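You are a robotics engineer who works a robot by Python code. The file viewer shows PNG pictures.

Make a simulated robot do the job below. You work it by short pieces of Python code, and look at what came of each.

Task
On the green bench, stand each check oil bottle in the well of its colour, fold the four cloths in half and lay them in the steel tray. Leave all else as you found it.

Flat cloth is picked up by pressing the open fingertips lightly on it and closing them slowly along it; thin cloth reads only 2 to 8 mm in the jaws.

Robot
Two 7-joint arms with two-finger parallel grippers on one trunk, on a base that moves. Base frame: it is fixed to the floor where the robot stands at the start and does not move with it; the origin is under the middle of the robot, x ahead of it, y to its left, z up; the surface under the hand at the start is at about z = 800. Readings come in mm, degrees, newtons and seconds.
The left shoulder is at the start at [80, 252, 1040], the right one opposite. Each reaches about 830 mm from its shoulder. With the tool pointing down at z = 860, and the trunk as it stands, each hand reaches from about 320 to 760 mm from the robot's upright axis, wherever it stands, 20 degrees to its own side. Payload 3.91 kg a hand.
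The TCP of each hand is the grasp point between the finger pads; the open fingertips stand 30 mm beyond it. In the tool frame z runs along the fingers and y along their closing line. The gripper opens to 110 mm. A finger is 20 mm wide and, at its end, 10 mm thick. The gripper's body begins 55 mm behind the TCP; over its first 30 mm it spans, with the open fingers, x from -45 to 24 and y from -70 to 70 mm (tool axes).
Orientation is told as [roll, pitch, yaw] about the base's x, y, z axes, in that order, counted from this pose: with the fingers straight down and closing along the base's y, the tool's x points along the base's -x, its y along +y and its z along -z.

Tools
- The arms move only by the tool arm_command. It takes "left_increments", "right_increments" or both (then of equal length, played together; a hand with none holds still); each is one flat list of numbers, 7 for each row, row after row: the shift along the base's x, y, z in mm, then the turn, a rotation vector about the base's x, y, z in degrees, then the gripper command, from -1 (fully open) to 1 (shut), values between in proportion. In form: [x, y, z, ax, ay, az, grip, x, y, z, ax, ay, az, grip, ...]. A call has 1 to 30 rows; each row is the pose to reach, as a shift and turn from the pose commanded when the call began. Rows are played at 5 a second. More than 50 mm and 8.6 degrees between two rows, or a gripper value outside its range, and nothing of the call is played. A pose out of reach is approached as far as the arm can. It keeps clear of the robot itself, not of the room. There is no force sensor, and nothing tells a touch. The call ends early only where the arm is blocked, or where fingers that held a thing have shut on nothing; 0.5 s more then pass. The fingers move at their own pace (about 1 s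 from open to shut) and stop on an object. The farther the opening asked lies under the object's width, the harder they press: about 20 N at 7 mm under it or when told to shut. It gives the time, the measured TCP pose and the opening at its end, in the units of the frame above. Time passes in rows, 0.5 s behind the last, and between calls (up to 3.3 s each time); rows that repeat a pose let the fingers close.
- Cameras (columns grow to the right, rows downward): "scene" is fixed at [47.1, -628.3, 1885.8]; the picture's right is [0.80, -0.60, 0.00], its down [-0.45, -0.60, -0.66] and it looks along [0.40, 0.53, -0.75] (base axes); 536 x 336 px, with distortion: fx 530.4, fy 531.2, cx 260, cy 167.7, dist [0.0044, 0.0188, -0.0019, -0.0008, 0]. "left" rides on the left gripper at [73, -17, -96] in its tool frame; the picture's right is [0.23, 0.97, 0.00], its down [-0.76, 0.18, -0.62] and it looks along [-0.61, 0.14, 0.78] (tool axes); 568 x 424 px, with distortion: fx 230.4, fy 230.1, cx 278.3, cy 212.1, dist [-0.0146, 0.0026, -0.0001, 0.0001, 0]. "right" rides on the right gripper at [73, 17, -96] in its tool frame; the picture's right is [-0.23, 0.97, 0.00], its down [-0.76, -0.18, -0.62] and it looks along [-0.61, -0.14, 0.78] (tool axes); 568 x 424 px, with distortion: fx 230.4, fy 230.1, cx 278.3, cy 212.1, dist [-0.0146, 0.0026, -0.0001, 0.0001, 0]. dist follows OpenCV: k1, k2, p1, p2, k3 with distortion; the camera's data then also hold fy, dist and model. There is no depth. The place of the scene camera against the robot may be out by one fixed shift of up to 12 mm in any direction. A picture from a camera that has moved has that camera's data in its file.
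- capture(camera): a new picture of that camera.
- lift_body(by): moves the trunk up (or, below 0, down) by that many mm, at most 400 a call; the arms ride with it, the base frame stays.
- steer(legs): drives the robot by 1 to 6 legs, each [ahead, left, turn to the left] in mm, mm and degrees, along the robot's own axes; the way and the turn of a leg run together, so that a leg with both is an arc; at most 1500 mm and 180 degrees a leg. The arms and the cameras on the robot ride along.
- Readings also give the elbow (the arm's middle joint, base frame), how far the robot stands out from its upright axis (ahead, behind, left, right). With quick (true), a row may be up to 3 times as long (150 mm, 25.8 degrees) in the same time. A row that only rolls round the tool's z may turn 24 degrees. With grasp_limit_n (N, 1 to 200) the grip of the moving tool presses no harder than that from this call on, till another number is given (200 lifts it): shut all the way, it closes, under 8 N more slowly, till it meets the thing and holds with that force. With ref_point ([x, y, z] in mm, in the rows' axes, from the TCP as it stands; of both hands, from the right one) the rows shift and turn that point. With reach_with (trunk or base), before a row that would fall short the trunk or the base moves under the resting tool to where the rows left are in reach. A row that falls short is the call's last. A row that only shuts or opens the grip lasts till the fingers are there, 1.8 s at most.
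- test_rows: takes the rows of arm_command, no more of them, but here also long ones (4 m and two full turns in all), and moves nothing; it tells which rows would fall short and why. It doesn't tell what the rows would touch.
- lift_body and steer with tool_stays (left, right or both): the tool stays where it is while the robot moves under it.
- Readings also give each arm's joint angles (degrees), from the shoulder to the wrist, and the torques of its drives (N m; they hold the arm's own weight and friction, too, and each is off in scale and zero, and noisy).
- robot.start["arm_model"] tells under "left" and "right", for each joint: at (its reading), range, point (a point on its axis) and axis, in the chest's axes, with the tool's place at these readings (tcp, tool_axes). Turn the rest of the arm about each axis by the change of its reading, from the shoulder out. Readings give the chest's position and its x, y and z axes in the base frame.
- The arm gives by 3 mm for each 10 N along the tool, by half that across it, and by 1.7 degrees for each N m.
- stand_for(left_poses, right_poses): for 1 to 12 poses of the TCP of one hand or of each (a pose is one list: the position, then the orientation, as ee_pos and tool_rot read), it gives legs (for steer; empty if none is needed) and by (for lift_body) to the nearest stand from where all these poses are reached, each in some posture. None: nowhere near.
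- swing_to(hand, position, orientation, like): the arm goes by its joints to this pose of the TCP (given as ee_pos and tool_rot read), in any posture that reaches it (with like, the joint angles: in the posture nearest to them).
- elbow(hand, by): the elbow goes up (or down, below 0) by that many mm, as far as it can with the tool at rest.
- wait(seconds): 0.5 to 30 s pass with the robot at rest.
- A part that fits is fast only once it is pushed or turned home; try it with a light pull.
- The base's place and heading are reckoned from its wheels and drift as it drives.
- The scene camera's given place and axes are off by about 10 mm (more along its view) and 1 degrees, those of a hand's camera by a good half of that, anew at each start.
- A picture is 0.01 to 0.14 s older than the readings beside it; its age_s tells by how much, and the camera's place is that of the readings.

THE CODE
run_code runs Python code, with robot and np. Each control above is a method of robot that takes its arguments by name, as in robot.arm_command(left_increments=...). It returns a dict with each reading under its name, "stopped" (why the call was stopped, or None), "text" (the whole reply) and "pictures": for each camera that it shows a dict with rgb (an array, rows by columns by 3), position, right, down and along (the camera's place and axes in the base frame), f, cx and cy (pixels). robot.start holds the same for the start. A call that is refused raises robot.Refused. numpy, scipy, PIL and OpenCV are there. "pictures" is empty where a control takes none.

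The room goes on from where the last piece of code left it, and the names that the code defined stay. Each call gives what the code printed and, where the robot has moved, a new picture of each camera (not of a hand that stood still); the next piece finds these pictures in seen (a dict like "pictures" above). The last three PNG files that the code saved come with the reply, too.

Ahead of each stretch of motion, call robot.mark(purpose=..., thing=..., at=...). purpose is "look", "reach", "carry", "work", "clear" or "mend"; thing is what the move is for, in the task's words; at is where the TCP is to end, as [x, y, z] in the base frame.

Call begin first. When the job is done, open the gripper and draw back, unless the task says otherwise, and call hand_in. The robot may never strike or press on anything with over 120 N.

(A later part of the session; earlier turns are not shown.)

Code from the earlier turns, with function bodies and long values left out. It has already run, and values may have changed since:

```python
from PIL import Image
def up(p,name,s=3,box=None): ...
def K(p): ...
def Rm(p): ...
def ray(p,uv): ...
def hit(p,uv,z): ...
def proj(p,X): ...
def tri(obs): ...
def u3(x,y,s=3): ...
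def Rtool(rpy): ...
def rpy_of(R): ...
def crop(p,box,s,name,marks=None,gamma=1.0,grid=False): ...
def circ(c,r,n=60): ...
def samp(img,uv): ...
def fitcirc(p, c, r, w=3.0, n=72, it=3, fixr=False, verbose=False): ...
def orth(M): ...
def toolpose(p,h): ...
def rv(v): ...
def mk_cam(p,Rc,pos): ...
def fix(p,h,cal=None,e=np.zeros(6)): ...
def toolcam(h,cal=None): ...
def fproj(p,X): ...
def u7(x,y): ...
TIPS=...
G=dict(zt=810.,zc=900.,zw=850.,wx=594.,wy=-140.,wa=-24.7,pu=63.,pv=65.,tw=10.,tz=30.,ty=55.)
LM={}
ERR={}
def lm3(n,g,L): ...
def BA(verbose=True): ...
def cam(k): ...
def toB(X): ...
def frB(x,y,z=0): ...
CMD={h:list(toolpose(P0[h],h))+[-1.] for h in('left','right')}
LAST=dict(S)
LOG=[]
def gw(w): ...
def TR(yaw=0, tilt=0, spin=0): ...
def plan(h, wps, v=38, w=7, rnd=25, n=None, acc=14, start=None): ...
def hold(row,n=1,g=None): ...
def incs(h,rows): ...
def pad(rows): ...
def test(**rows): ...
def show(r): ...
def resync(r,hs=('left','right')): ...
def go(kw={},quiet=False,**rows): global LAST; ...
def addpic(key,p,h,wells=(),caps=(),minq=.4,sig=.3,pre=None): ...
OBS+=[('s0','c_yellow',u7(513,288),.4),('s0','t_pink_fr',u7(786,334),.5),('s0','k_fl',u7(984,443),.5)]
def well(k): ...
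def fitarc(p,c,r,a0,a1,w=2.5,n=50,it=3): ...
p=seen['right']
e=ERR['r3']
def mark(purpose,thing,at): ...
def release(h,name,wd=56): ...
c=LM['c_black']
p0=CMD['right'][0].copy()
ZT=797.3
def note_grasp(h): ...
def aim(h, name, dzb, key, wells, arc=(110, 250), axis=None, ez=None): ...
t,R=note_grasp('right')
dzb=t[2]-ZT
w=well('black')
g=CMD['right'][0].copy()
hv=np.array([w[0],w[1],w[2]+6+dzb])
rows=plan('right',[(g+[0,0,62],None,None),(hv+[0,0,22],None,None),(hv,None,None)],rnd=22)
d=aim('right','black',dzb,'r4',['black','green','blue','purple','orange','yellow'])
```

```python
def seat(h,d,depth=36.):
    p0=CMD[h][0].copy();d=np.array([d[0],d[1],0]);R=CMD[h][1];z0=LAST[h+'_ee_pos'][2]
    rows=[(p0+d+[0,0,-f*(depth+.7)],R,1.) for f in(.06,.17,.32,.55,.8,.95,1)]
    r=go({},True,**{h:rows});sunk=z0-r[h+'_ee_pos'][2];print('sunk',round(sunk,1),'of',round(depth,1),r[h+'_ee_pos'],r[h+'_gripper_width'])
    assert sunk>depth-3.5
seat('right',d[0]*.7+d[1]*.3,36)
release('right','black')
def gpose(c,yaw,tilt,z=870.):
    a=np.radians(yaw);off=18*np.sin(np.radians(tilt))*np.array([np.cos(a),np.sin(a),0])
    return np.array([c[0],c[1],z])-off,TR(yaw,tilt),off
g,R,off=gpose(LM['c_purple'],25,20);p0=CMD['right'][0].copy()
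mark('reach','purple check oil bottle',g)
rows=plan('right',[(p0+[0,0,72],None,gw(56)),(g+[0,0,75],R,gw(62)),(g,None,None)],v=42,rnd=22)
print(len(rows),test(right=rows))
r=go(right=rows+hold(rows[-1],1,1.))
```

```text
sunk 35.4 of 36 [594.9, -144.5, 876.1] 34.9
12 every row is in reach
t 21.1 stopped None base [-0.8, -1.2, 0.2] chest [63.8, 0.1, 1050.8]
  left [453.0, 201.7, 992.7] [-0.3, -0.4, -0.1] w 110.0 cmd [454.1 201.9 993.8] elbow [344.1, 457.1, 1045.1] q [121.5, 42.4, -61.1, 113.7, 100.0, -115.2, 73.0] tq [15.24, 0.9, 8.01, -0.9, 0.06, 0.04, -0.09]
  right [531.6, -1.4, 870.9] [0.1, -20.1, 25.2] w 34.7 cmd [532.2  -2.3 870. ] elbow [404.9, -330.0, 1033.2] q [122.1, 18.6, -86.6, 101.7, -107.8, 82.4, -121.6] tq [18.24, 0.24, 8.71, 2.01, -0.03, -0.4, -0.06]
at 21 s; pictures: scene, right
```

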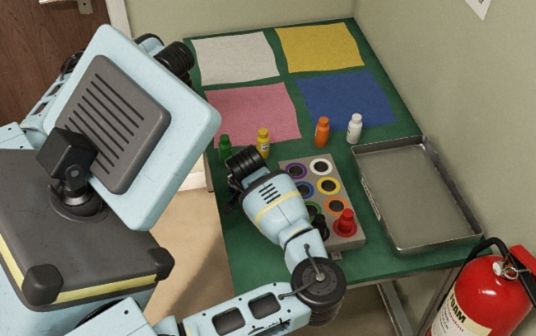

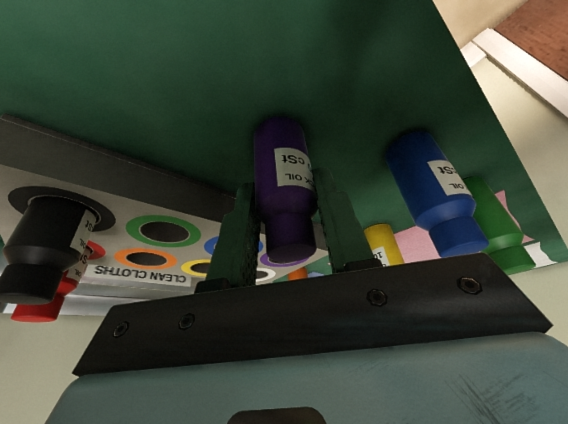

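```python
t,R_=note_grasp('right');dzb=t[2]-ZT;print(t,dzb,LM['c_purple']-t,off)
w=well('purple');g=CMD['right'][0].copy();hv=np.array([w[0],w[1],w[2]+6+dzb])-off
rows=plan('right',[(g+[0,0,62],None,None),(hv+[0,0,22],None,None),(hv,None,None)],rnd=22)
print(test(right=rows))
mark('carry','purple check oil bottle',hv-[0,0,36]);go(right=rows)
d=aim('right','purple',dzb,'r5',['purple','blue','green','white','yellow'],arc=(135,275),axis=off)
```

```text
[532.1  -2.1 870.4] 73.08999835762927 [ 5.6  2.4 15.7] [5.6 2.6 0. ]
every row is in reach
t 23.3 stopped None base [-0.8, -1.2, 0.2] chest [63.8, 0.1, 1050.8]
  left [453.0, 201.6, 992.8] [-0.3, -0.4, -0.1] w 110.0 cmd [454.1 201.9 993.8] elbow [344.1, 457.1, 1045.1] q [121.5, 42.4, -61.1, 113.7, 100.0, -115.2, 73.0] tq [15.32, 1.12, 7.85, -0.59, 0.05, -0.01, -0.01]
  right [673.4, 33.0, 912.2] [-0.1, -20.0, 25.2] w 34.7 cmd [673.8  32.1 911.5] elbow [413.0, -225.9, 1056.0] q [125.8, 0.6, -83.4, 55.3, -101.9, 79.4, -150.2] tq [21.88, -0.48, 7.43, 1.87, 0.02, -0.44, -0.14]
w purple [0.6 1.4 0. ] 29.6 0.78
w blue [0.5 1.  0. ] 29.6 1.0
w green [0.5 0.5 0. ] 29.7 0.4
w white [1.3 1.9 0. ] 30.2 0.62
w yellow [1.1 0.8 0. ] 29.7 0.96
tcp [673.8  31.4 910.8] bot-b0 [1.2 0.3 0. ] 0.76 well-bot [-1.4  0.8 -5. ] well-b0 [-0.2  1.1 -5. ] err [ 0.   0.  -0.1  0.1 -0.7 -0.8]
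at 23 s; pictures: scene, right, a.png
```

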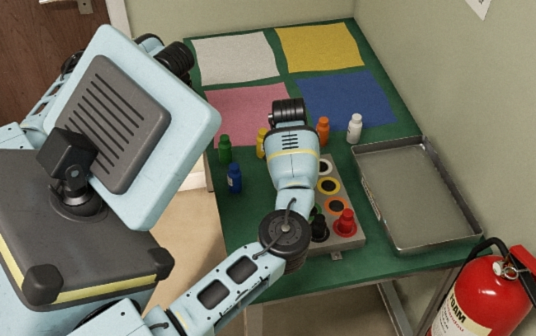

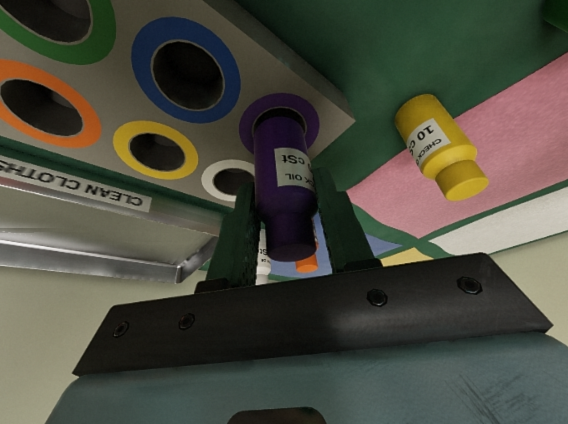

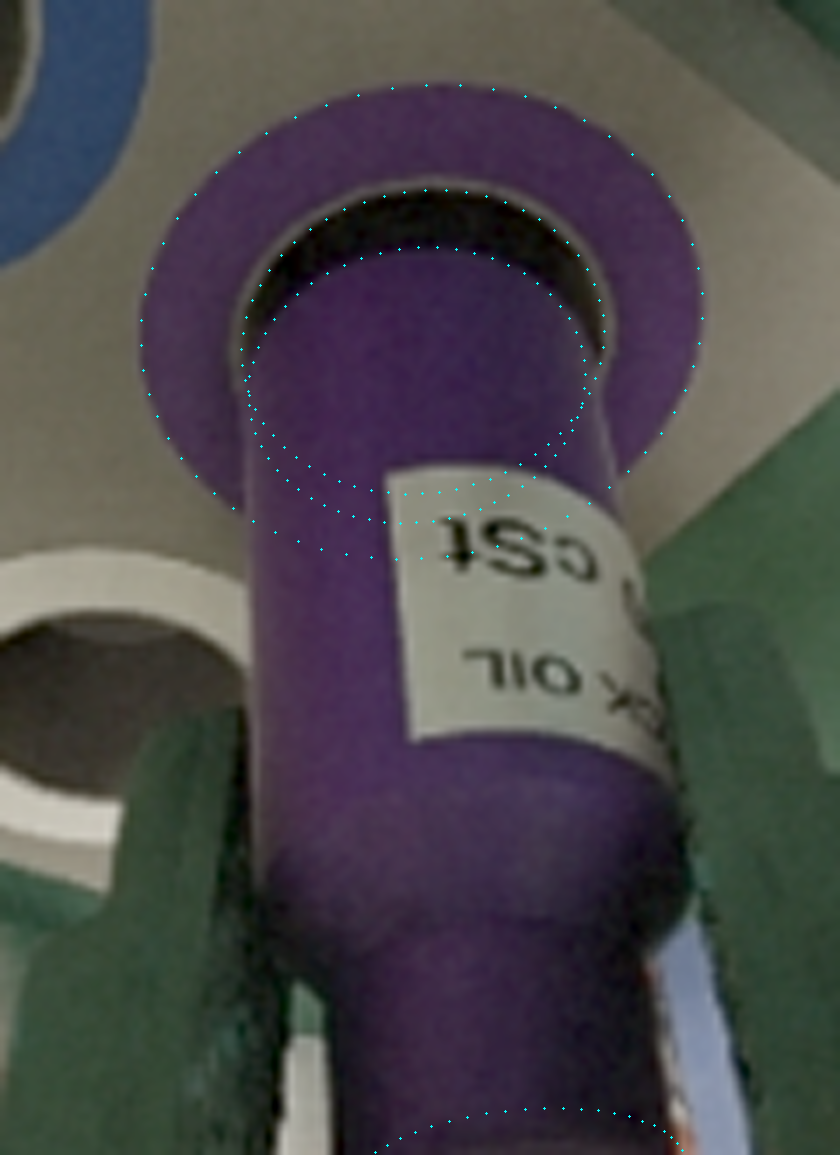

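```python
seat('right',(d[0]+d[1])/2,35.3)
release('right','purple')
LOFF=ERR['l0'][3:].copy()
g,R,off=gpose(LM['c_green'],-10,20);p0=CMD['right'][0].copy()
rr=plan('right',[(p0+[-8,-4,75],None,None),([500,-230,975],TR(0,10),gw(62))],v=42)
ll=plan('left',[(g-LOFF+[-15,3,85],R,gw(62)),(g-LOFF+[0,0,62],R,gw(62))],n=len(rr))
print(test(right=rr,left=ll))
mark('reach','green check oil bottle',g)
r=go(right=rr,left=ll)
tc=toolcam('right')
for q in [(1128,470),(1182,462),(1225,515),(1282,527),(1465,725)]:
    o,dd=ray(tc,u3(*q));print(o+dd*(9.2-o[0])/dd[0])
```

```text
sunk 35.6 of 35.3 [673.2, 34.1, 876.6] 34.7
every row is in reach
t 28.7 stopped None base [-0.8, -1.2, 0.2] chest [63.7, -0.0, 1051.2]
  left [562.7, 201.1, 934.5] [-0.2, -20.0, -9.9] w 61.7 cmd [563.6 201.3 935.4] elbow [338.0, 465.0, 1037.1] q [121.1, 44.6, -74.1, 107.8, 76.9, -91.5, 51.1] tq [16.53, 0.6, 8.7, 0.39, -0.24, 0.14, 0.07]
  right [499.8, -229.4, 975.9] [0.1, -10.0, 0.3] w 61.7 cmd [ 500. -230.  975.] elbow [315.9, -486.1, 1078.8] q [131.3, 49.4, -77.6, 112.4, -87.1, 100.3, -117.1] tq [15.02, -1.07, 8.13, 0.39, 0.07, -0.07, -0.09]
[ 9.2 55.  28.7]
[ 9.2 64.4 27.4]
[ 9.2 63.4  7. ]
[ 9.2 69.1  0.5]
[  9.2  67.1 -42.3]
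at 29 s; pictures: scene, right, left
```

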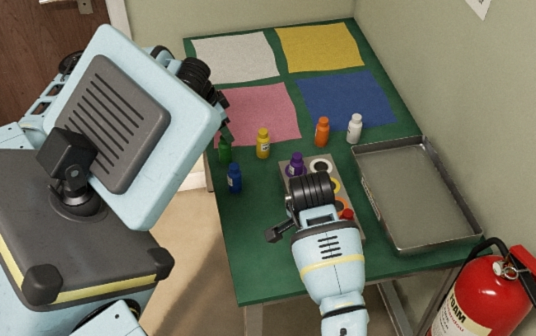

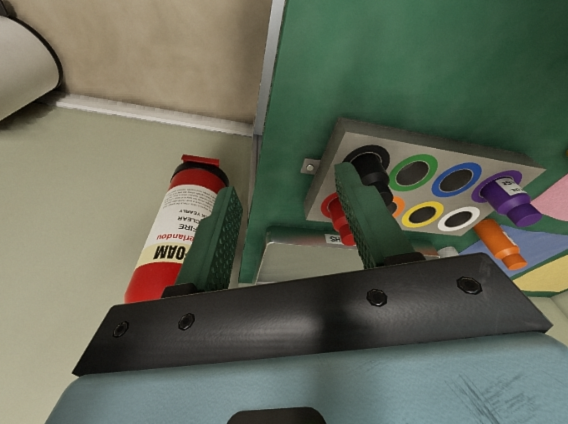

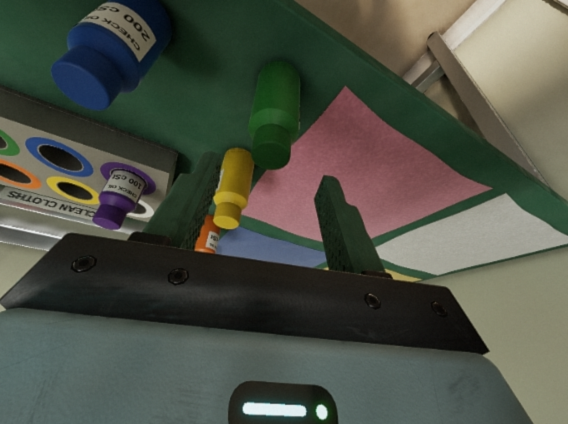

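```python
p=seen['left'];print(toolpose(p,'left')[0],rpy_of(toolpose(p,'left')[1]))
mk=addpic('l1',p,'left',['blue','yellow'],['green','blue','yellow'],pre=ERR['l0'])
crop(p,(0,0,320,260),5,'a.png',mk,.7,True)
crop(p,(280,20,568,300),5,'b.png',None,.7,True)
```

```text
[563.7 201.4 935.7] [ -0.2 -20.  -10. ]
w blue [-2.6  3.2  0. ] 30.4 0.24
w yellow [ 0.1 -1.5  0. ] 26.7 0.21
c green [ 2.1 -0.7  0. ] 11.3 0.35
c blue [-0.9 -0.5  0. ] 12.6 0.39
c yellow [ 3.8 -4.6  0. ] 13.0 0.44
at 29 s; pictures: a.png, b.png
```

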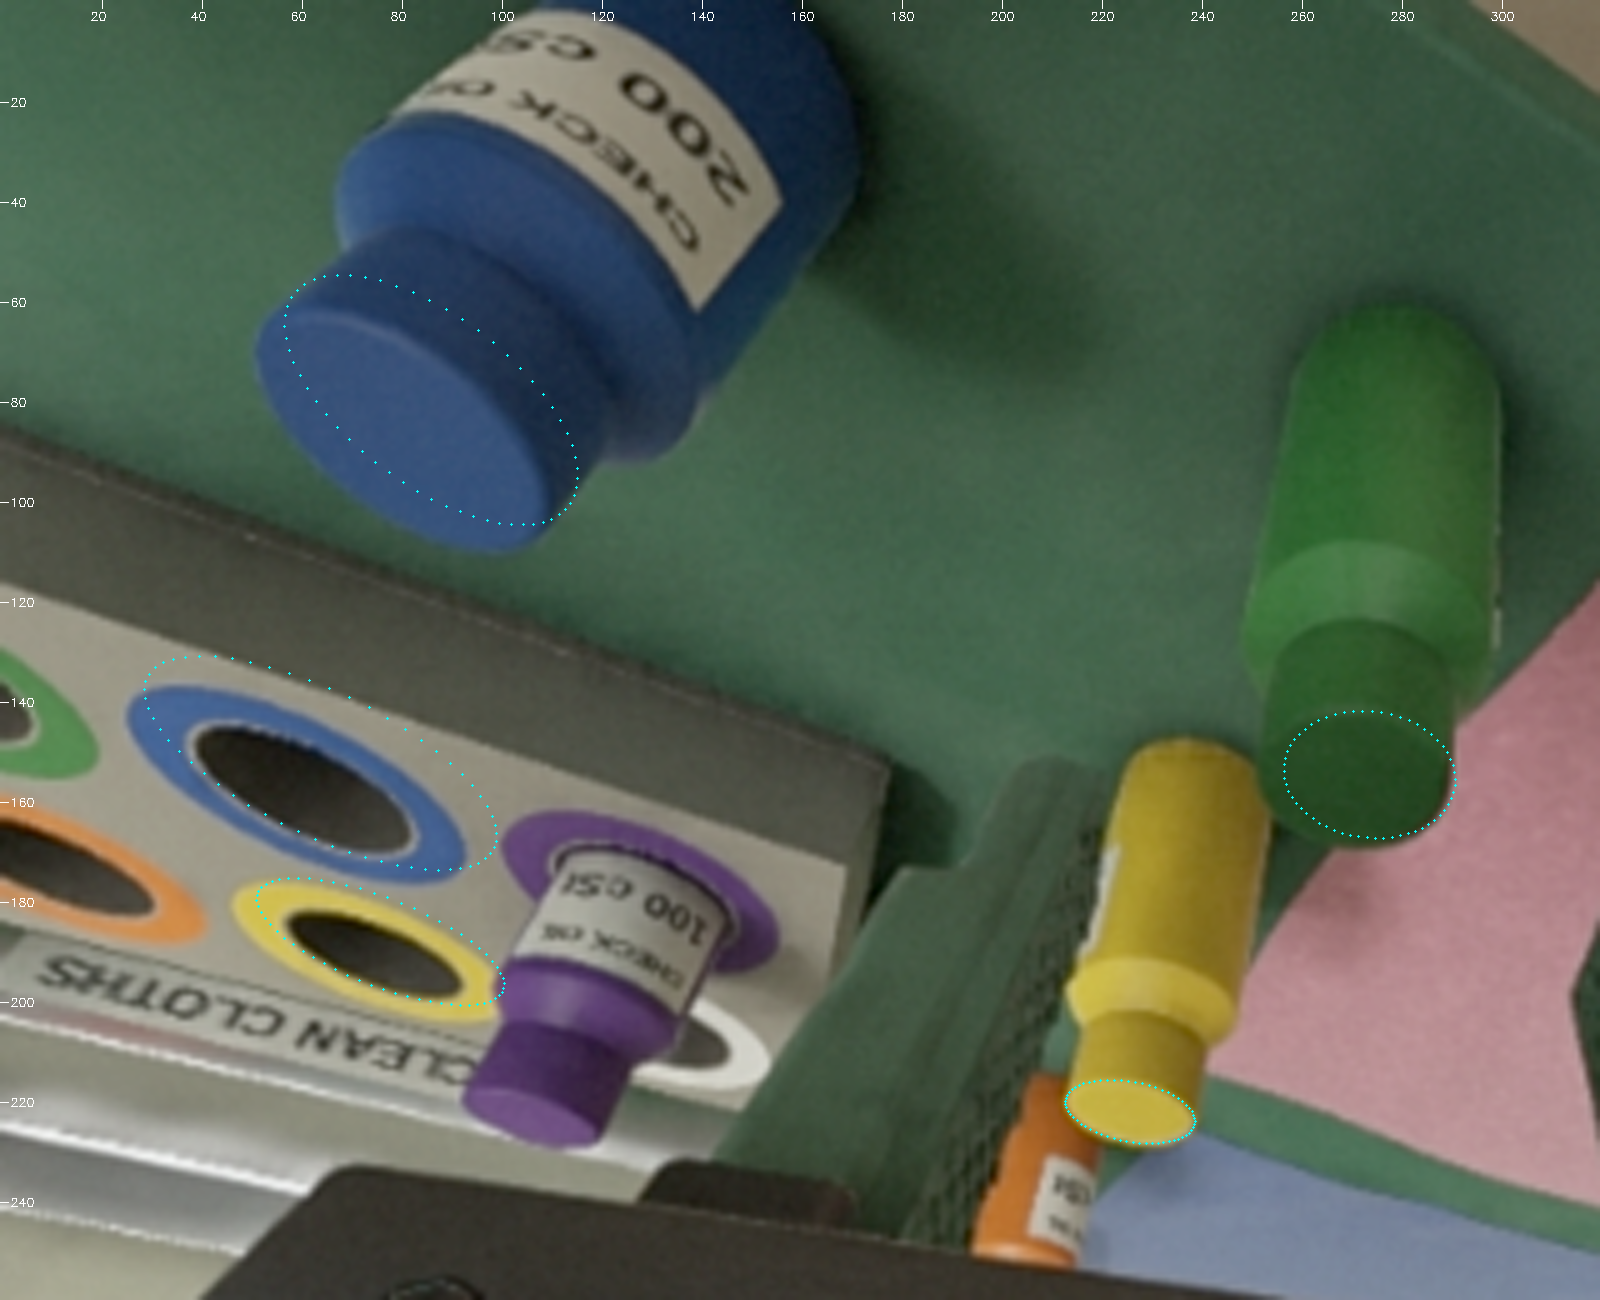

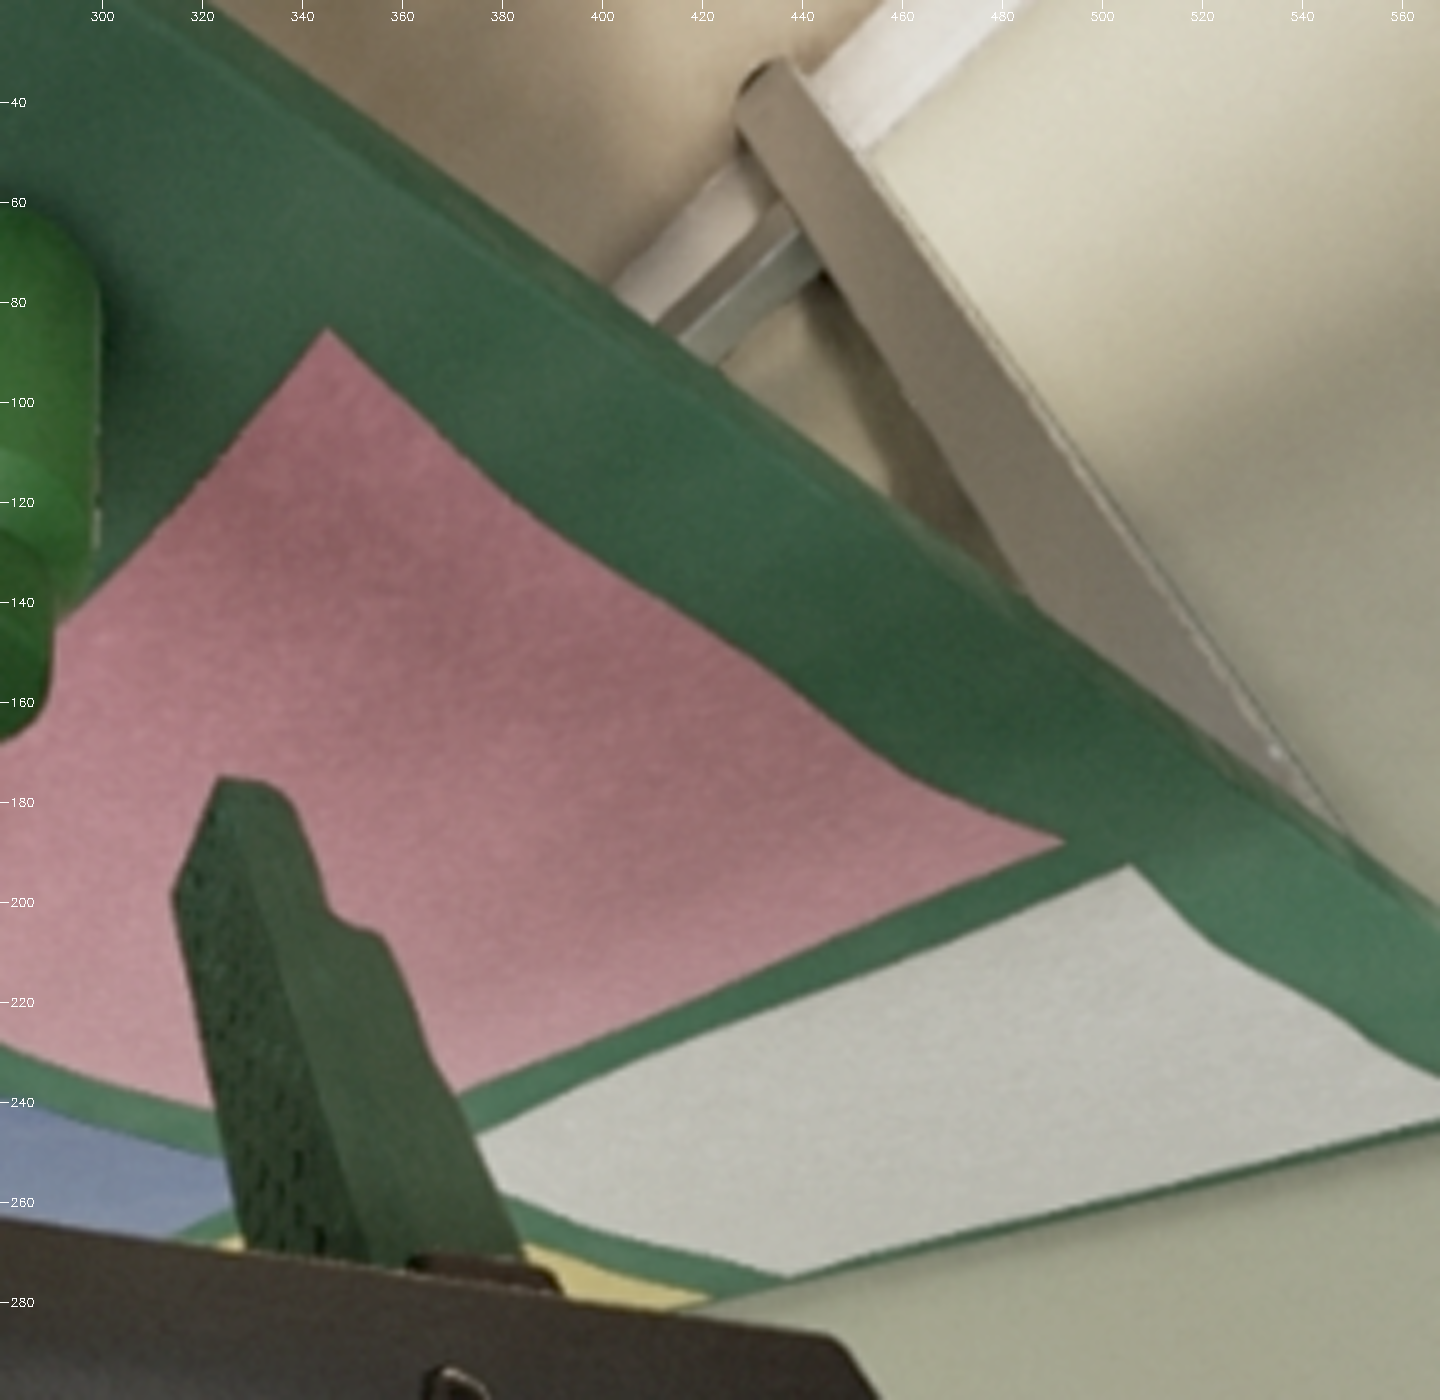

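```python
def uv(x,y,s,x0=0,y0=0): return (x0+(x+.5)/s-.5,y0+(y+.5)/s-.5)
OBS[:]=[o for o in OBS if o[0]!='l1']
OBS+=[('l1',n,uv(*q,5),.8) for n,q in dict(c_blue=(403,430),c_green=(1353,780),c_yellow=(1130,1112),w_blue=(303,790),w_yellow=(375,955),w_purple=(641,892)).items()]
EX=[('l1','k_nl',uv(846,866,5),.5)]+[('l1',n,uv(*q,5,280,20),.6) for n,q in dict(t_pink_nr=(328,327),t_pink_nl=(1068,842),t_white_nr=(1130,863),t_white_fl=(790,1277),t_yel_nl=(712,1297)).items()]
OBS+=[('s0',n,u3(*q),.5) for n,q in dict(t_pink_nl=(612,273),t_white_nr=(606,258),t_white_fl=(790,94),t_yel_nl=(824,85)).items()]+EX
TIPS+=[('left',(10,31,30),uv(220,776,5,280,20)),('left',(-10,31,30),uv(171,890,5,280,20))]
BA(False)
mk=addpic('l1',p,'left',['blue','yellow'],['green','blue','yellow'],pre=ERR['l1']);OBS+=EX
BA()
c=cam('l1')
for k in('green','blue','yellow'):
    X=LM['c_'+k];print(k,X)
    for z,r_ in((886,12.5),(860,17.5),(797.3,17.5)): mk.append(proj(c,circ([X[0],X[1],z],r_,30)))
crop(p,(0,0,320,260),5,'a.png',mk,.7,True)
```

```text
w blue [ 1.2 -0.2  0. ] 29.3 0.71
w yellow [ 1.8 -0.4  0. ] 29.7 0.51
c green [ 1.5 -0.   0. ] 12.2 0.69
c blue [ 1.2 -0.4  0. ] 12.8 0.83
c yellow [ 1.4 -0.5  0. ] 13.0 0.79
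cost 28.08886869451177 {'right': array([-0.59,  0.14, -0.44,  3.81, -3.1 ,  1.43]), 'left': array([ 0.08, -0.45, -0.46, -0.97,  3.27,  0.31]), 'scene': array([ 0.06, -0.08, -0.16,  6.71, -6.96, -8.78])} 
leftoff [ 0.2  -0.05  0.07  0.81  4.33 -3.97] 
 {'zt': 799.3, 'zc': 886.9, 'zw': 833.6, 'wx': 595.2, 'wy': -145.0, 'wa': -24.9, 'pu': 66.0, 'pv': 68.0, 'tw': 9.2, 'tz': 29.7, 'ty': 55.3}
{'r0': array([-0.09,  0.03,  0.1 , -0.01,  0.24,  0.23]), 'l0': array([ 0.14, -0.06,  0.1 ,  1.26,  3.57, -3.22]), 'r1': array([-0.05,  0.02,  0.02,  0.22,  0.17, -0.04]), 'r2': array([ 0.09, -0.01, -0.02, -0.15,  0.26,  0.41]), 'r3': array([ 0.05,  0.  , -0.03, -0.27, -0.11,  0.42]), 'r4': array([ 0.01, -0.  ,  0.02, -0.01,  0.06,  0.09]), 'r5': array([ 0.01,  0.01, -0.09,  0.09, -1.09, -0.72]), 'l1': array([ 0.32, -0.04,  0.06,  0.44,  5.64, -5.23])}
big []
tips [[ 0.2  0.1  0.1 -0.3 -0.4  0.4 -0.4  0.4 -0.2  0.2]
 [-0.  -0.2 -0.6  1.1  0.  -0.3  0.1 -0.7  0.1  0.9]]
sd [0.1 0.1 0.1 0.6 0.4 1.  0.3 0.3 0.1 0.8 0.8 1.1 0.2 0.2 0.2 4.7 4.1 5.8
 2.4 1.3 1.4 0.8 0.5 0.1 0.3 0.3 0.1 0.7 0.3]
green [571.9 203.3 886.9]
blue [533.4 105.5 886.9]
yellow [666.2 160.  886.9]
at 29 s; pictures: a.png
```

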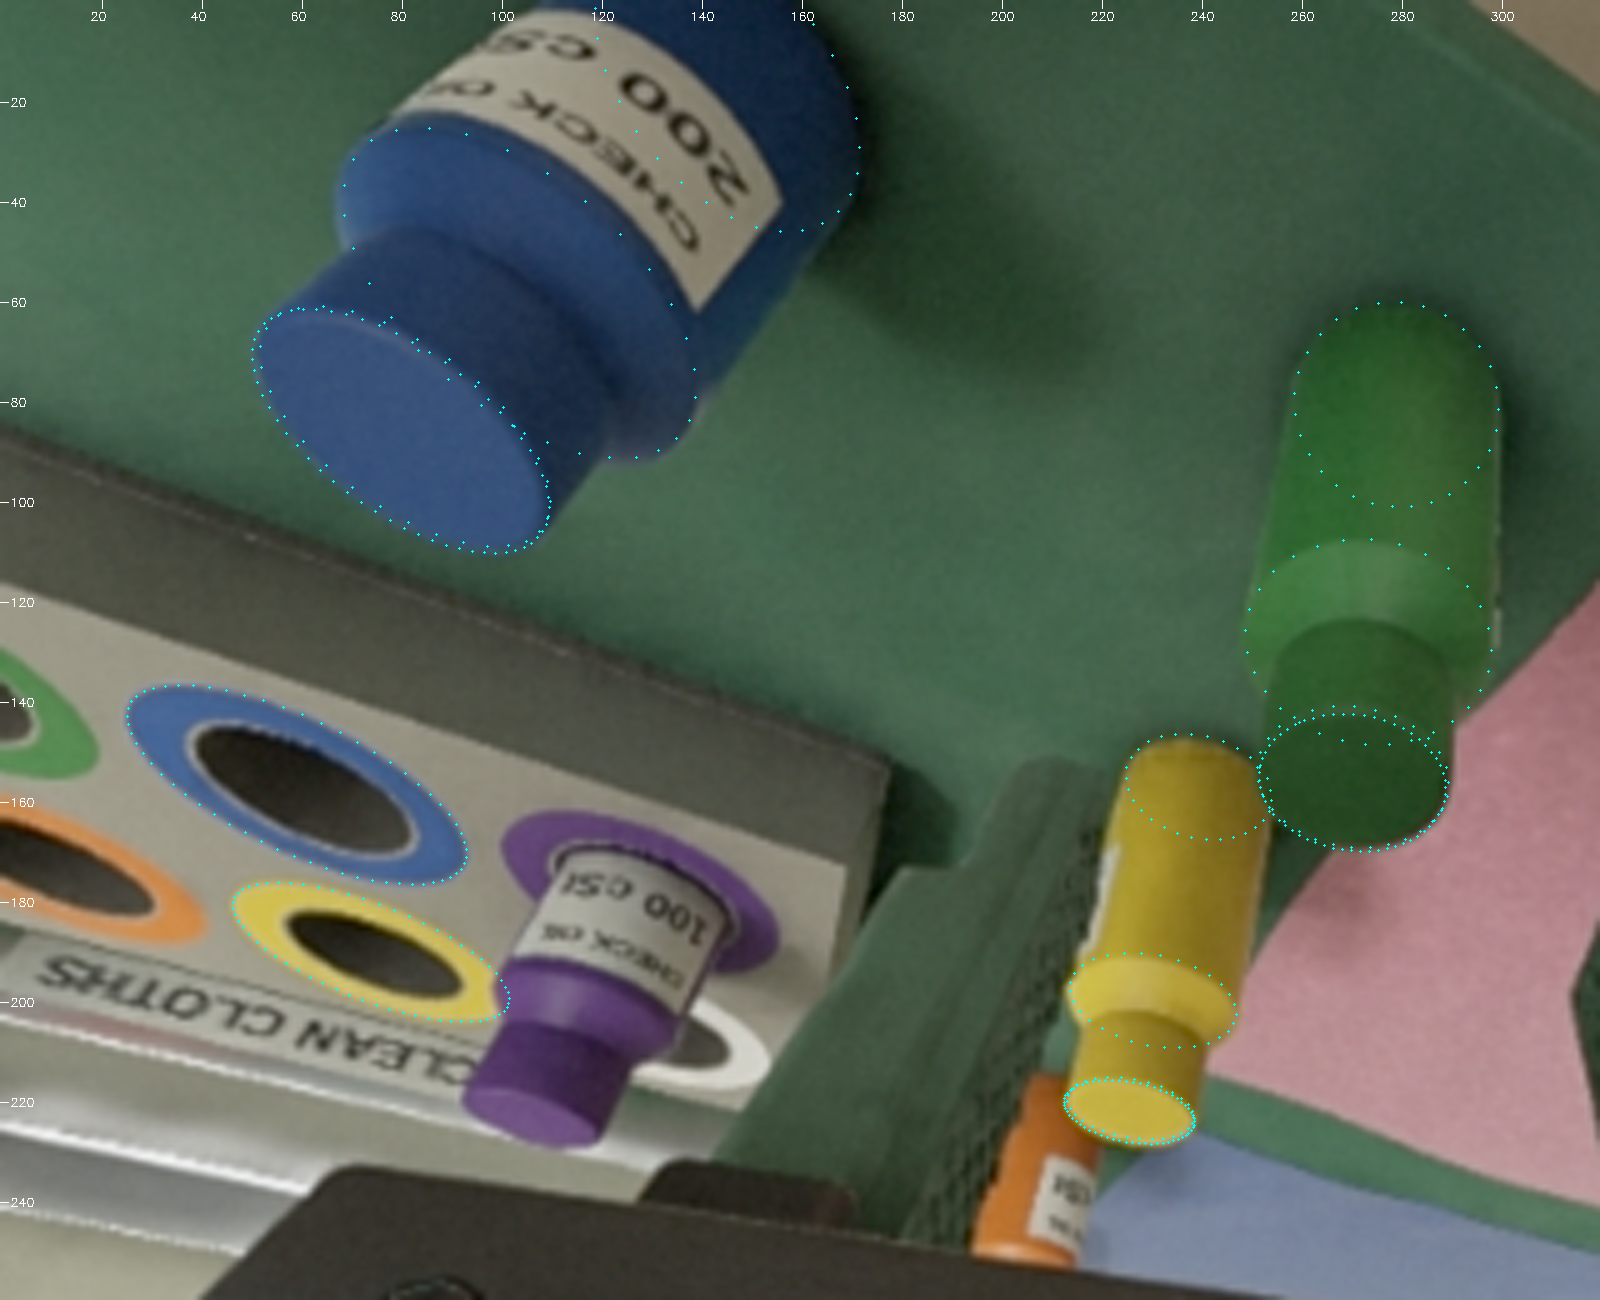

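```python
LOFF=ERR['l1'][3:].copy();ZT=G['zw']-35.2
g,R,off=gpose(LM['c_green'],-10,20,871);g=g-LOFF
rows=plan('left',[(g+[0,0,40],R,None),(g,R,None)],v=30,acc=12)
r=go(left=rows+hold(rows[-1],1,1.))
assert 33<r['left_gripper_width']<36
t,R_=note_grasp('left');dzb=t[2]+LOFF[2]-ZT;print(t,dzb)
w=well('green');hv,R,off=gpose(w,-42,20,w[2]+7+dzb);hv=hv-LOFF
rows=plan('left',[(g+[0,0,68],None,None),(hv+[0,0,28],R,None),(hv,None,None)],rnd=22)
print(test(left=rows))
mark('carry','green check oil bottle',hv-[0,0,37]);r=go(left=rows)
```

```text
t 30.6 stopped None base [-0.8, -1.2, 0.2] chest [63.7, -0.2, 1051.4]
  left [564.5, 198.5, 875.2] [0.2, -20.3, -10.0] w 34.9 cmd [565.4 198.7 876.2] elbow [334.9, 467.1, 1011.9] q [115.7, 45.1, -77.7, 108.9, 70.6, -85.9, 52.5] tq [17.58, 1.43, 8.87, -0.05, -0.27, 0.03, 0.04]
  right [499.9, -229.1, 975.6] [0.1, -9.9, 0.3] w 61.7 cmd [ 500. -230.  975.] elbow [317.0, -485.2, 1079.1] q [131.2, 49.3, -77.7, 112.4, -87.2, 100.3, -117.1] tq [15.63, -0.68, 8.09, 0.35, 0.02, -0.18, -0.06]
[565.6 198.7 876.2] 72.5369342618385
every row is in reach
!! time_s: 32.1
left_ee_pos: [576.8, 131.9, 944.2]
left_tool_rot: [0.0, -19.9, -17.5]
left_gripper_width: 0.0
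left_joint angles: [122.7, 33.9, -75.1, 101.0, 77.1, -91.2, 47.7]
left_joint torques: [18.23, 0.71, 9.3, -0.24, -0.1, 0.2, 0.01]
left_elbow: [373.1, 414.0, 1045.9]
right_ee_pos: [500.2, -228.7, 975.7]
right_tool_rot: [0.0, -9.9, 0.3]
right_gripper_width: 61.7
right_joint angles: [131.0, 49.3, -77.8, 112.4, -87.3, 100.2, -117.1]
right_joint torques: [15.66, -0.55, 8.42, 0.6, 0.0, -0.17, -0.1]
right_elbow: [317.0, -485.2, 1079.1]
left joints allow a turn about the tool's z of: [220.0, -130.0]
trunk travel left (down, up): [-303.0, 211.0]
robot x, y, heading: [-0.8, -1.2, 0.2]
stands out: [610.0, 320.0, 490.0, 560.0]
chest position: [63.4, 0.2, 1052.8]
chest axes: [[0.8344, -0.0001, -0.5511], [-0.0001, 1.0, -0.0003], [0.5511, 0.0003, 0.8344]]
stopped in row 6 (left hand): the held thing left the tool; the commanded pose is now the measured one
t 32.1 stopped stopped in row 6 (left hand): the held thing left the tool; the commanded pose is now the measured one base [-0.8, -1.2, 0.2] chest [63.4, 0.2, 1052.8]
  left [576.8, 131.9, 944.2] [0.0, -19.9, -17.5] w 0.0 cmd [576.8 131.9 944.2] elbow [373.1, 414.0, 1045.9] q [122.7, 33.9, -75.1, 101.0, 77.1, -91.2, 47.7] tq [18.23, 0.71, 9.3, -0.24, -0.1, 0.2, 0.01]
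  right [500.2, -228.7, 975.7] [0.0, -9.9, 0.3] w 61.7 cmd [ 500. -230.  975.] elbow [317.0, -485.2, 1079.1] q [131.0, 49.3, -77.8, 112.4, -87.3, 100.2, -117.1] tq [15.66, -0.55, 8.42, 0.6, 0.0, -0.17, -0.1]
Traceback (most recent call last):
  File "code22", line 11, in <module>
    mark('carry','green check oil bottle',hv-[0,0,37]);r=go(left=rows)
                                                         ~~^^^^^^^^^^^
  File "code8", line 50, in go
    print('!!',r['text']);resync(r,rows.keys());show(r);raise RuntimeError('stopped')
                                                        ^^^^^^^^^^^^^^^^^^^^^^^^^^^^^
RuntimeError: stopped
at 32 s; pictures: scene, left
```

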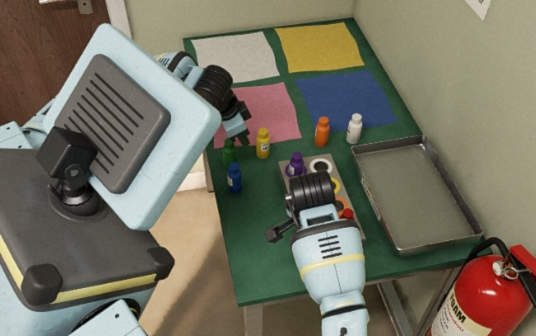

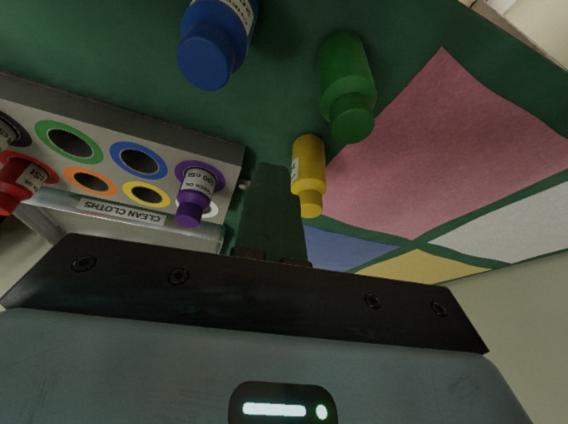

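```python
p=robot.capture(camera='left')['pictures']['left'];s2=robot.capture(camera='scene')['pictures']['scene']
CMD['left']=list(toolpose(p,'left'))+[1.]
mk=addpic('l2',p,'left',['green','blue','yellow','orange'],['blue','yellow'],pre=ERR['l1'])
BA(False);print(ERR['l2']);c=cam('l2')
X,r_,q=fitcirc(c,hit(c,(352,125),G['zc']),12.5,w=3);print(X,r_,q,X-LM['c_green'])
for z,r_ in((G['zc'],12.5),(861,17.5),(ZT,17.5)): mk.append(proj(c,circ([X[0],X[1],z],r_,30)))
crop(p,(150,0,450,240),5,'a.png',mk,.6,True)
crop(s2,(190,70,330,220),8,'b.png',[proj(fix(s2,'scene'),circ(X,12.5,16))],.7,True)
for l in LOG[-3:]: print(l['text'])
```

```text
w green [-0.9 -0.5  0. ] 29.4 0.82
w blue [-0.6 -0.6  0. ] 29.3 0.72
w yellow [-0.8 -0.7  0. ] 29.7 0.58
w orange [-0.7 -0.8  0. ] 29.4 0.61
c blue [-0.7 -0.2  0. ] 12.6 0.94
c yellow [-0.9  0.2  0. ] 13.0 0.61
[ 0.3 -0.1  0.1  1.3  5.8 -5.4]
[572.8 183.9 886.8] 12.694527850684029 0.8055555555555556 [  0.8 -19.6   0. ]
time_s: 28.7
left_ee_pos: [562.7, 201.1, 934.5]
left_tool_rot: [-0.2, -20.0, -9.9]
left_gripper_width: 61.7
left_joint angles: [121.1, 44.6, -74.1, 107.8, 76.9, -91.5, 51.1]
left_joint torques: [16.53, 0.6, 8.7, 0.39, -0.24, 0.14, 0.07]
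left_elbow: [338.0, 465.0, 1037.1]
right_ee_pos: [499.8, -229.4, 975.9]
right_tool_rot: [0.1, -10.0, 0.3]
right_gripper_width: 61.7
right_joint angles: [131.3, 49.4, -77.6, 112.4, -87.1, 100.3, -117.1]
right_joint torques: [15.02, -1.07, 8.13, 0.39, 0.07, -0.07, -0.09]
right_elbow: [315.9, -486.1, 1078.8]
left joints allow a turn about the tool's z of: [220.0, -120.0]
right joints allow a turn about the tool's z of: [290.0, -50.0]
trunk travel left (down, up): [-302.0, 213.0]
robot x, y, heading: [-0.8, -1.2, 0.2]
stands out: [590.0, 320.0, 540.0, 560.0]
chest position: [63.7, -0.0, 1051.2]
chest axes: [[0.8335, 0.0001, -0.5525], [0.0, 1.0, 0.0001], [0.5525, -0.0001, 0.8335]]
time_s: 30.6
left_ee_pos: [564.5, 198.5, 875.2]
left_tool_rot: [0.2, -20.3, -10.0]
left_gripper_width: 34.9
left_joint angles: [115.7, 45.1, -77.7, 108.9, 70.6, -85.9, 52.5]
left_joint torques: [17.58, 1.43, 8.87, -0.05, -0.27, 0.03, 0.04]
left_elbow: [334.9, 467.1, 1011.9]
right_ee_pos: [499.9, -229.1, 975.6]
right_tool_rot: [0.1, -9.9, 0.3]
right_gripper_width: 61.7
right_joint angles: [131.2, 49.3, -77.7, 112.4, -87.2, 100.3, -117.1]
right_joint torques: [15.63, -0.68, 8.09, 0.35, 0.02, -0.18, -0.06]
right_elbow: [317.0, -485.2, 1079.1]
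left joints allow a turn about the tool's z of: [220.0, -120.0]
trunk travel left (down, up): [-302.0, 213.0]
robot x, y, heading: [-0.8, -1.2, 0.2]
stands out: [590.0, 320.0, 540.0, 560.0]
chest position: [63.7, -0.2, 1051.4]
chest axes: [[0.8337, 0.0, -0.5522], [0.0, 1.0, 0.0001], [0.5522, -0.0001, 0.8337]]
time_s: 32.1
left_ee_pos: [576.8, 131.9, 944.2]
left_tool_rot: [0.0, -19.9, -17.5]
left_gripper_width: 0.0
left_joint angles: [122.7, 33.9, -75.1, 101.0, 77.1, -91.2, 47.7]
left_joint torques: [18.23, 0.71, 9.3, -0.24, -0.1, 0.2, 0.01]
left_elbow: [373.1, 414.0, 1045.9]
right_ee_pos: [500.2, -228.7, 975.7]
right_tool_rot: [0.0, -9.9, 0.3]
right_gripper_width: 61.7
right_joint angles: [131.0, 49.3, -77.8, 112.4, -87.3, 100.2, -117.1]
right_joint torques: [15.66, -0.55, 8.42, 0.6, 0.0, -0.17, -0.1]
right_elbow: [317.0, -485.2, 1079.1]
left joints allow a turn about the tool's z of: [220.0, -130.0]
trunk travel left (down, up): [-303.0, 211.0]
robot x, y, heading: [-0.8, -1.2, 0.2]
stands out: [610.0, 320.0, 490.0, 560.0]
chest position: [63.4, 0.2, 1052.8]
chest axes: [[0.8344, -0.0001, -0.5511], [-0.0001, 1.0, -0.0003], [0.5511, 0.0003, 0.8344]]
stopped in row 6 (left hand): the held thing left the tool; the commanded pose is now the measured one
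at 32 s; pictures: a.png, b.png
```

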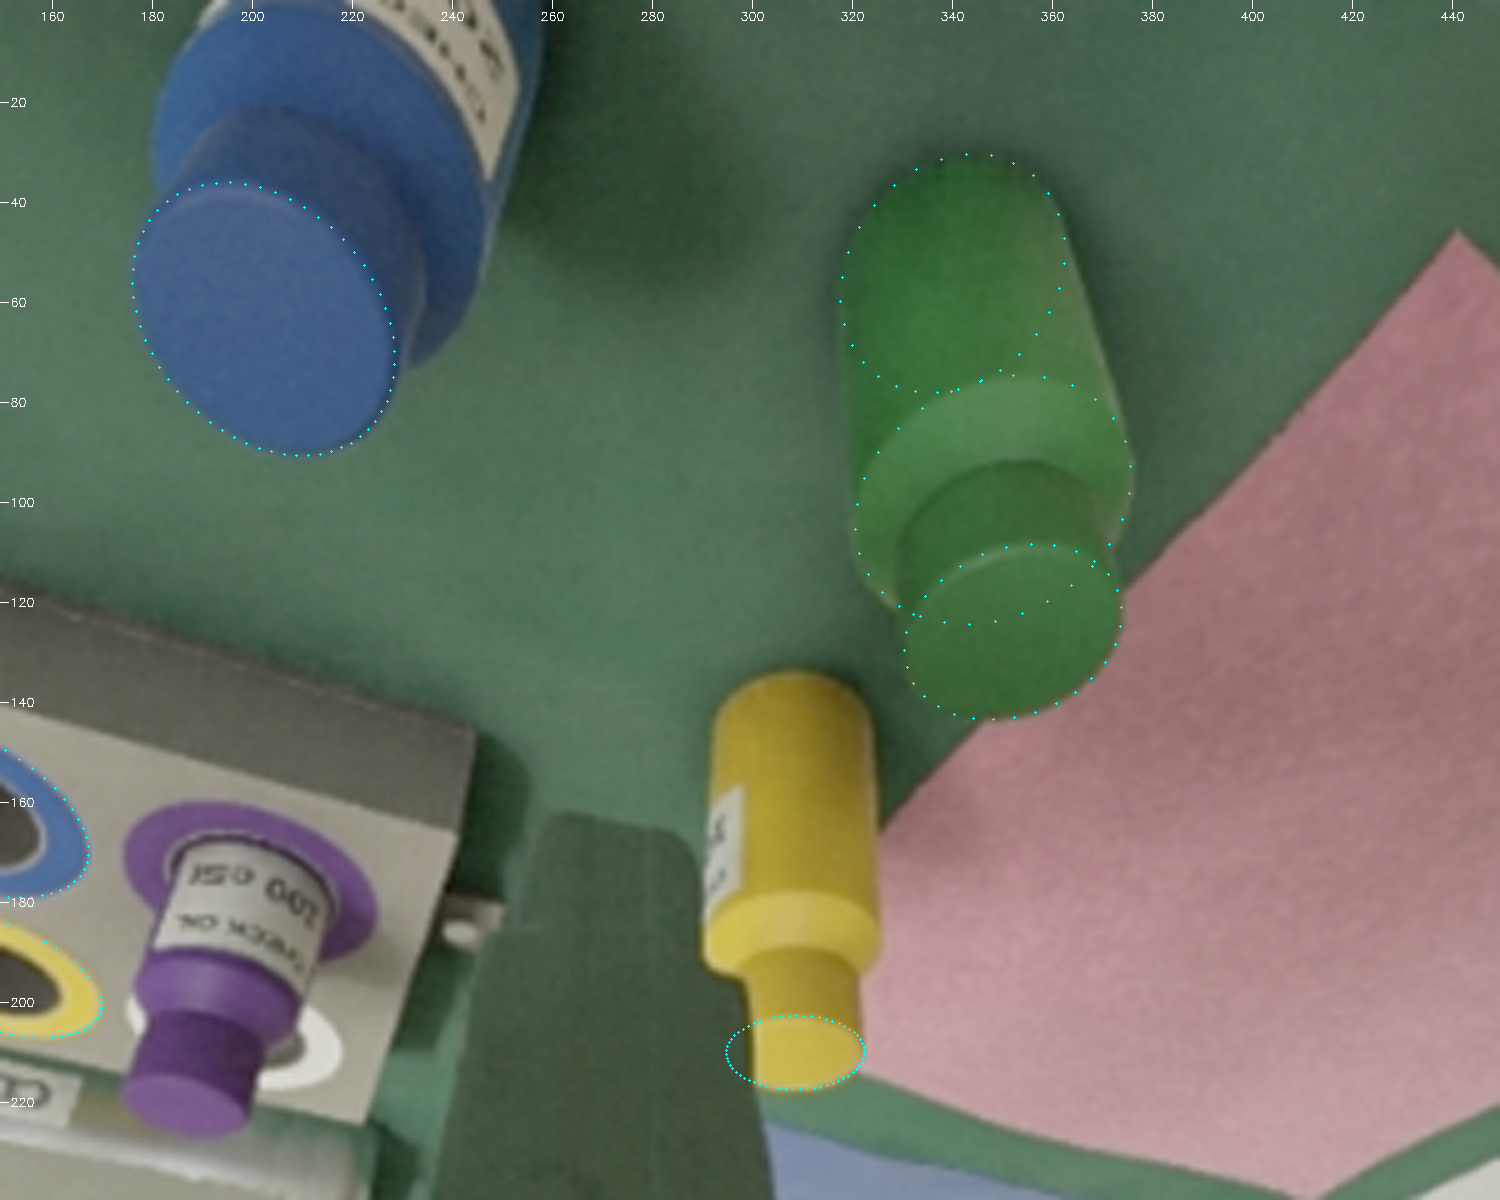

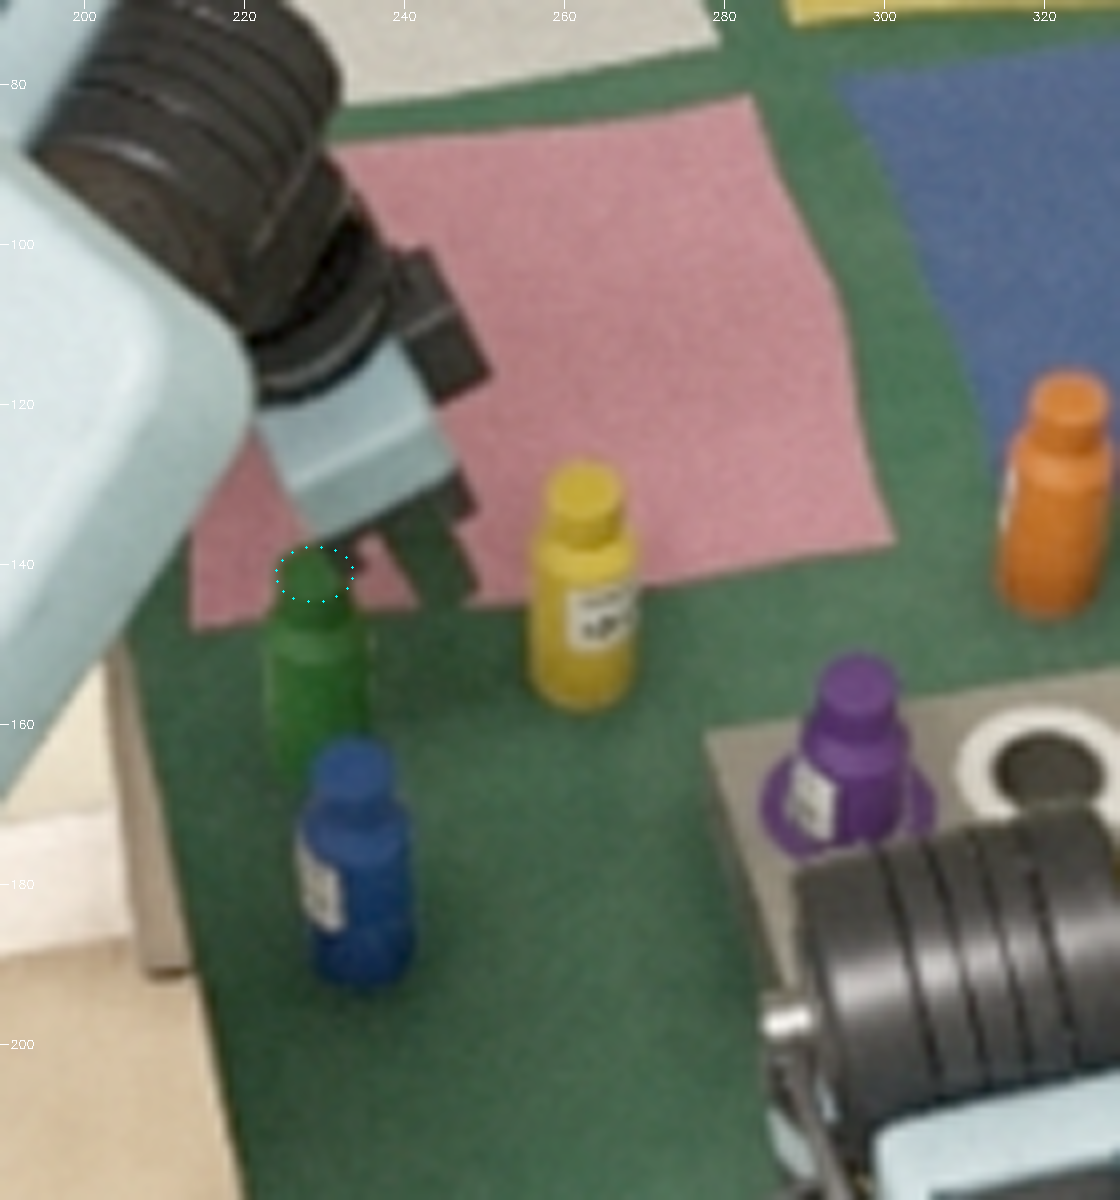

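```python
GREEN=X.copy();LOFF=ERR['l2'][3:].copy()
g,R,off=gpose(GREEN,-20,20,866);g=g-LOFF
mark('mend','green check oil bottle',g)
rows=plan('left',[(g+[0,0,74],R,gw(62)),(g,R,None)],v=26,acc=10,rnd=14)
print(len(rows))
r=go(left=rows+hold(rows[-1],1,1.)+hold(rows[-1],1,1.))
pa=robot.capture(camera='left')['pictures']['left']
assert 33<r['left_gripper_width']<36
t,R_=toolpose(pa,'left');dzb=t[2]+LOFF[2]-ZT;print(t,dzb)
r=go(left=plan('left',[(g+[0,0,20],None,None)],v=8,acc=4))
pb=robot.capture(camera='left')['pictures']['left']
Image.fromarray(np.hstack([crop(q,(200,80,350,290),5,None,None,.6) for q in(pa,pb)])).save('a.png')
```

```text
8
t 34.9 stopped None base [-0.8, -1.2, 0.2] chest [63.5, -0.1, 1052.8]
  left [564.9, 179.5, 870.2] [0.1, -20.1, -20.1] w 35.1 cmd [565.7 180.2 871.4] elbow [339.0, 459.9, 1008.0] q [114.5, 43.6, -77.4, 107.8, 72.0, -83.3, 42.9] tq [16.9, 1.08, 8.54, 0.0, -0.09, 0.2, -0.04]
  right [500.3, -229.0, 975.7] [0.1, -9.9, 0.3] w 61.7 cmd [ 500. -230.  975.] elbow [316.0, -484.9, 1080.0] q [131.0, 49.3, -77.8, 112.4, -87.3, 100.2, -117.1] tq [15.53, -0.7, 8.21, 0.48, -0.01, -0.16, -0.06]
[566.  180.  871.3] 67.46985721347585
t 36.2 stopped None base [-0.8, -1.2, 0.2] chest [63.5, -0.1, 1052.8]
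  left [564.6, 180.1, 890.4] [0.1, -20.1, -20.2] w 35.1 cmd [565.7 180.2 891.4] elbow [341.1, 458.8, 1016.2] q [116.2, 43.4, -76.0, 107.7, 73.9, -85.5, 42.6] tq [17.94, 0.6, 9.73, 0.12, -0.16, 0.2, -0.06]
  right [500.3, -229.1, 975.7] [0.1, -9.9, 0.3] w 61.7 cmd [ 500. -230.  975.] elbow [316.0, -484.9, 1080.0] q [131.0, 49.3, -77.8, 112.4, -87.3, 100.2, -117.1] tq [15.31, -0.91, 7.79, 0.56, 0.02, -0.19, -0.09]
at 36 s; pictures: scene, left, a.png
```

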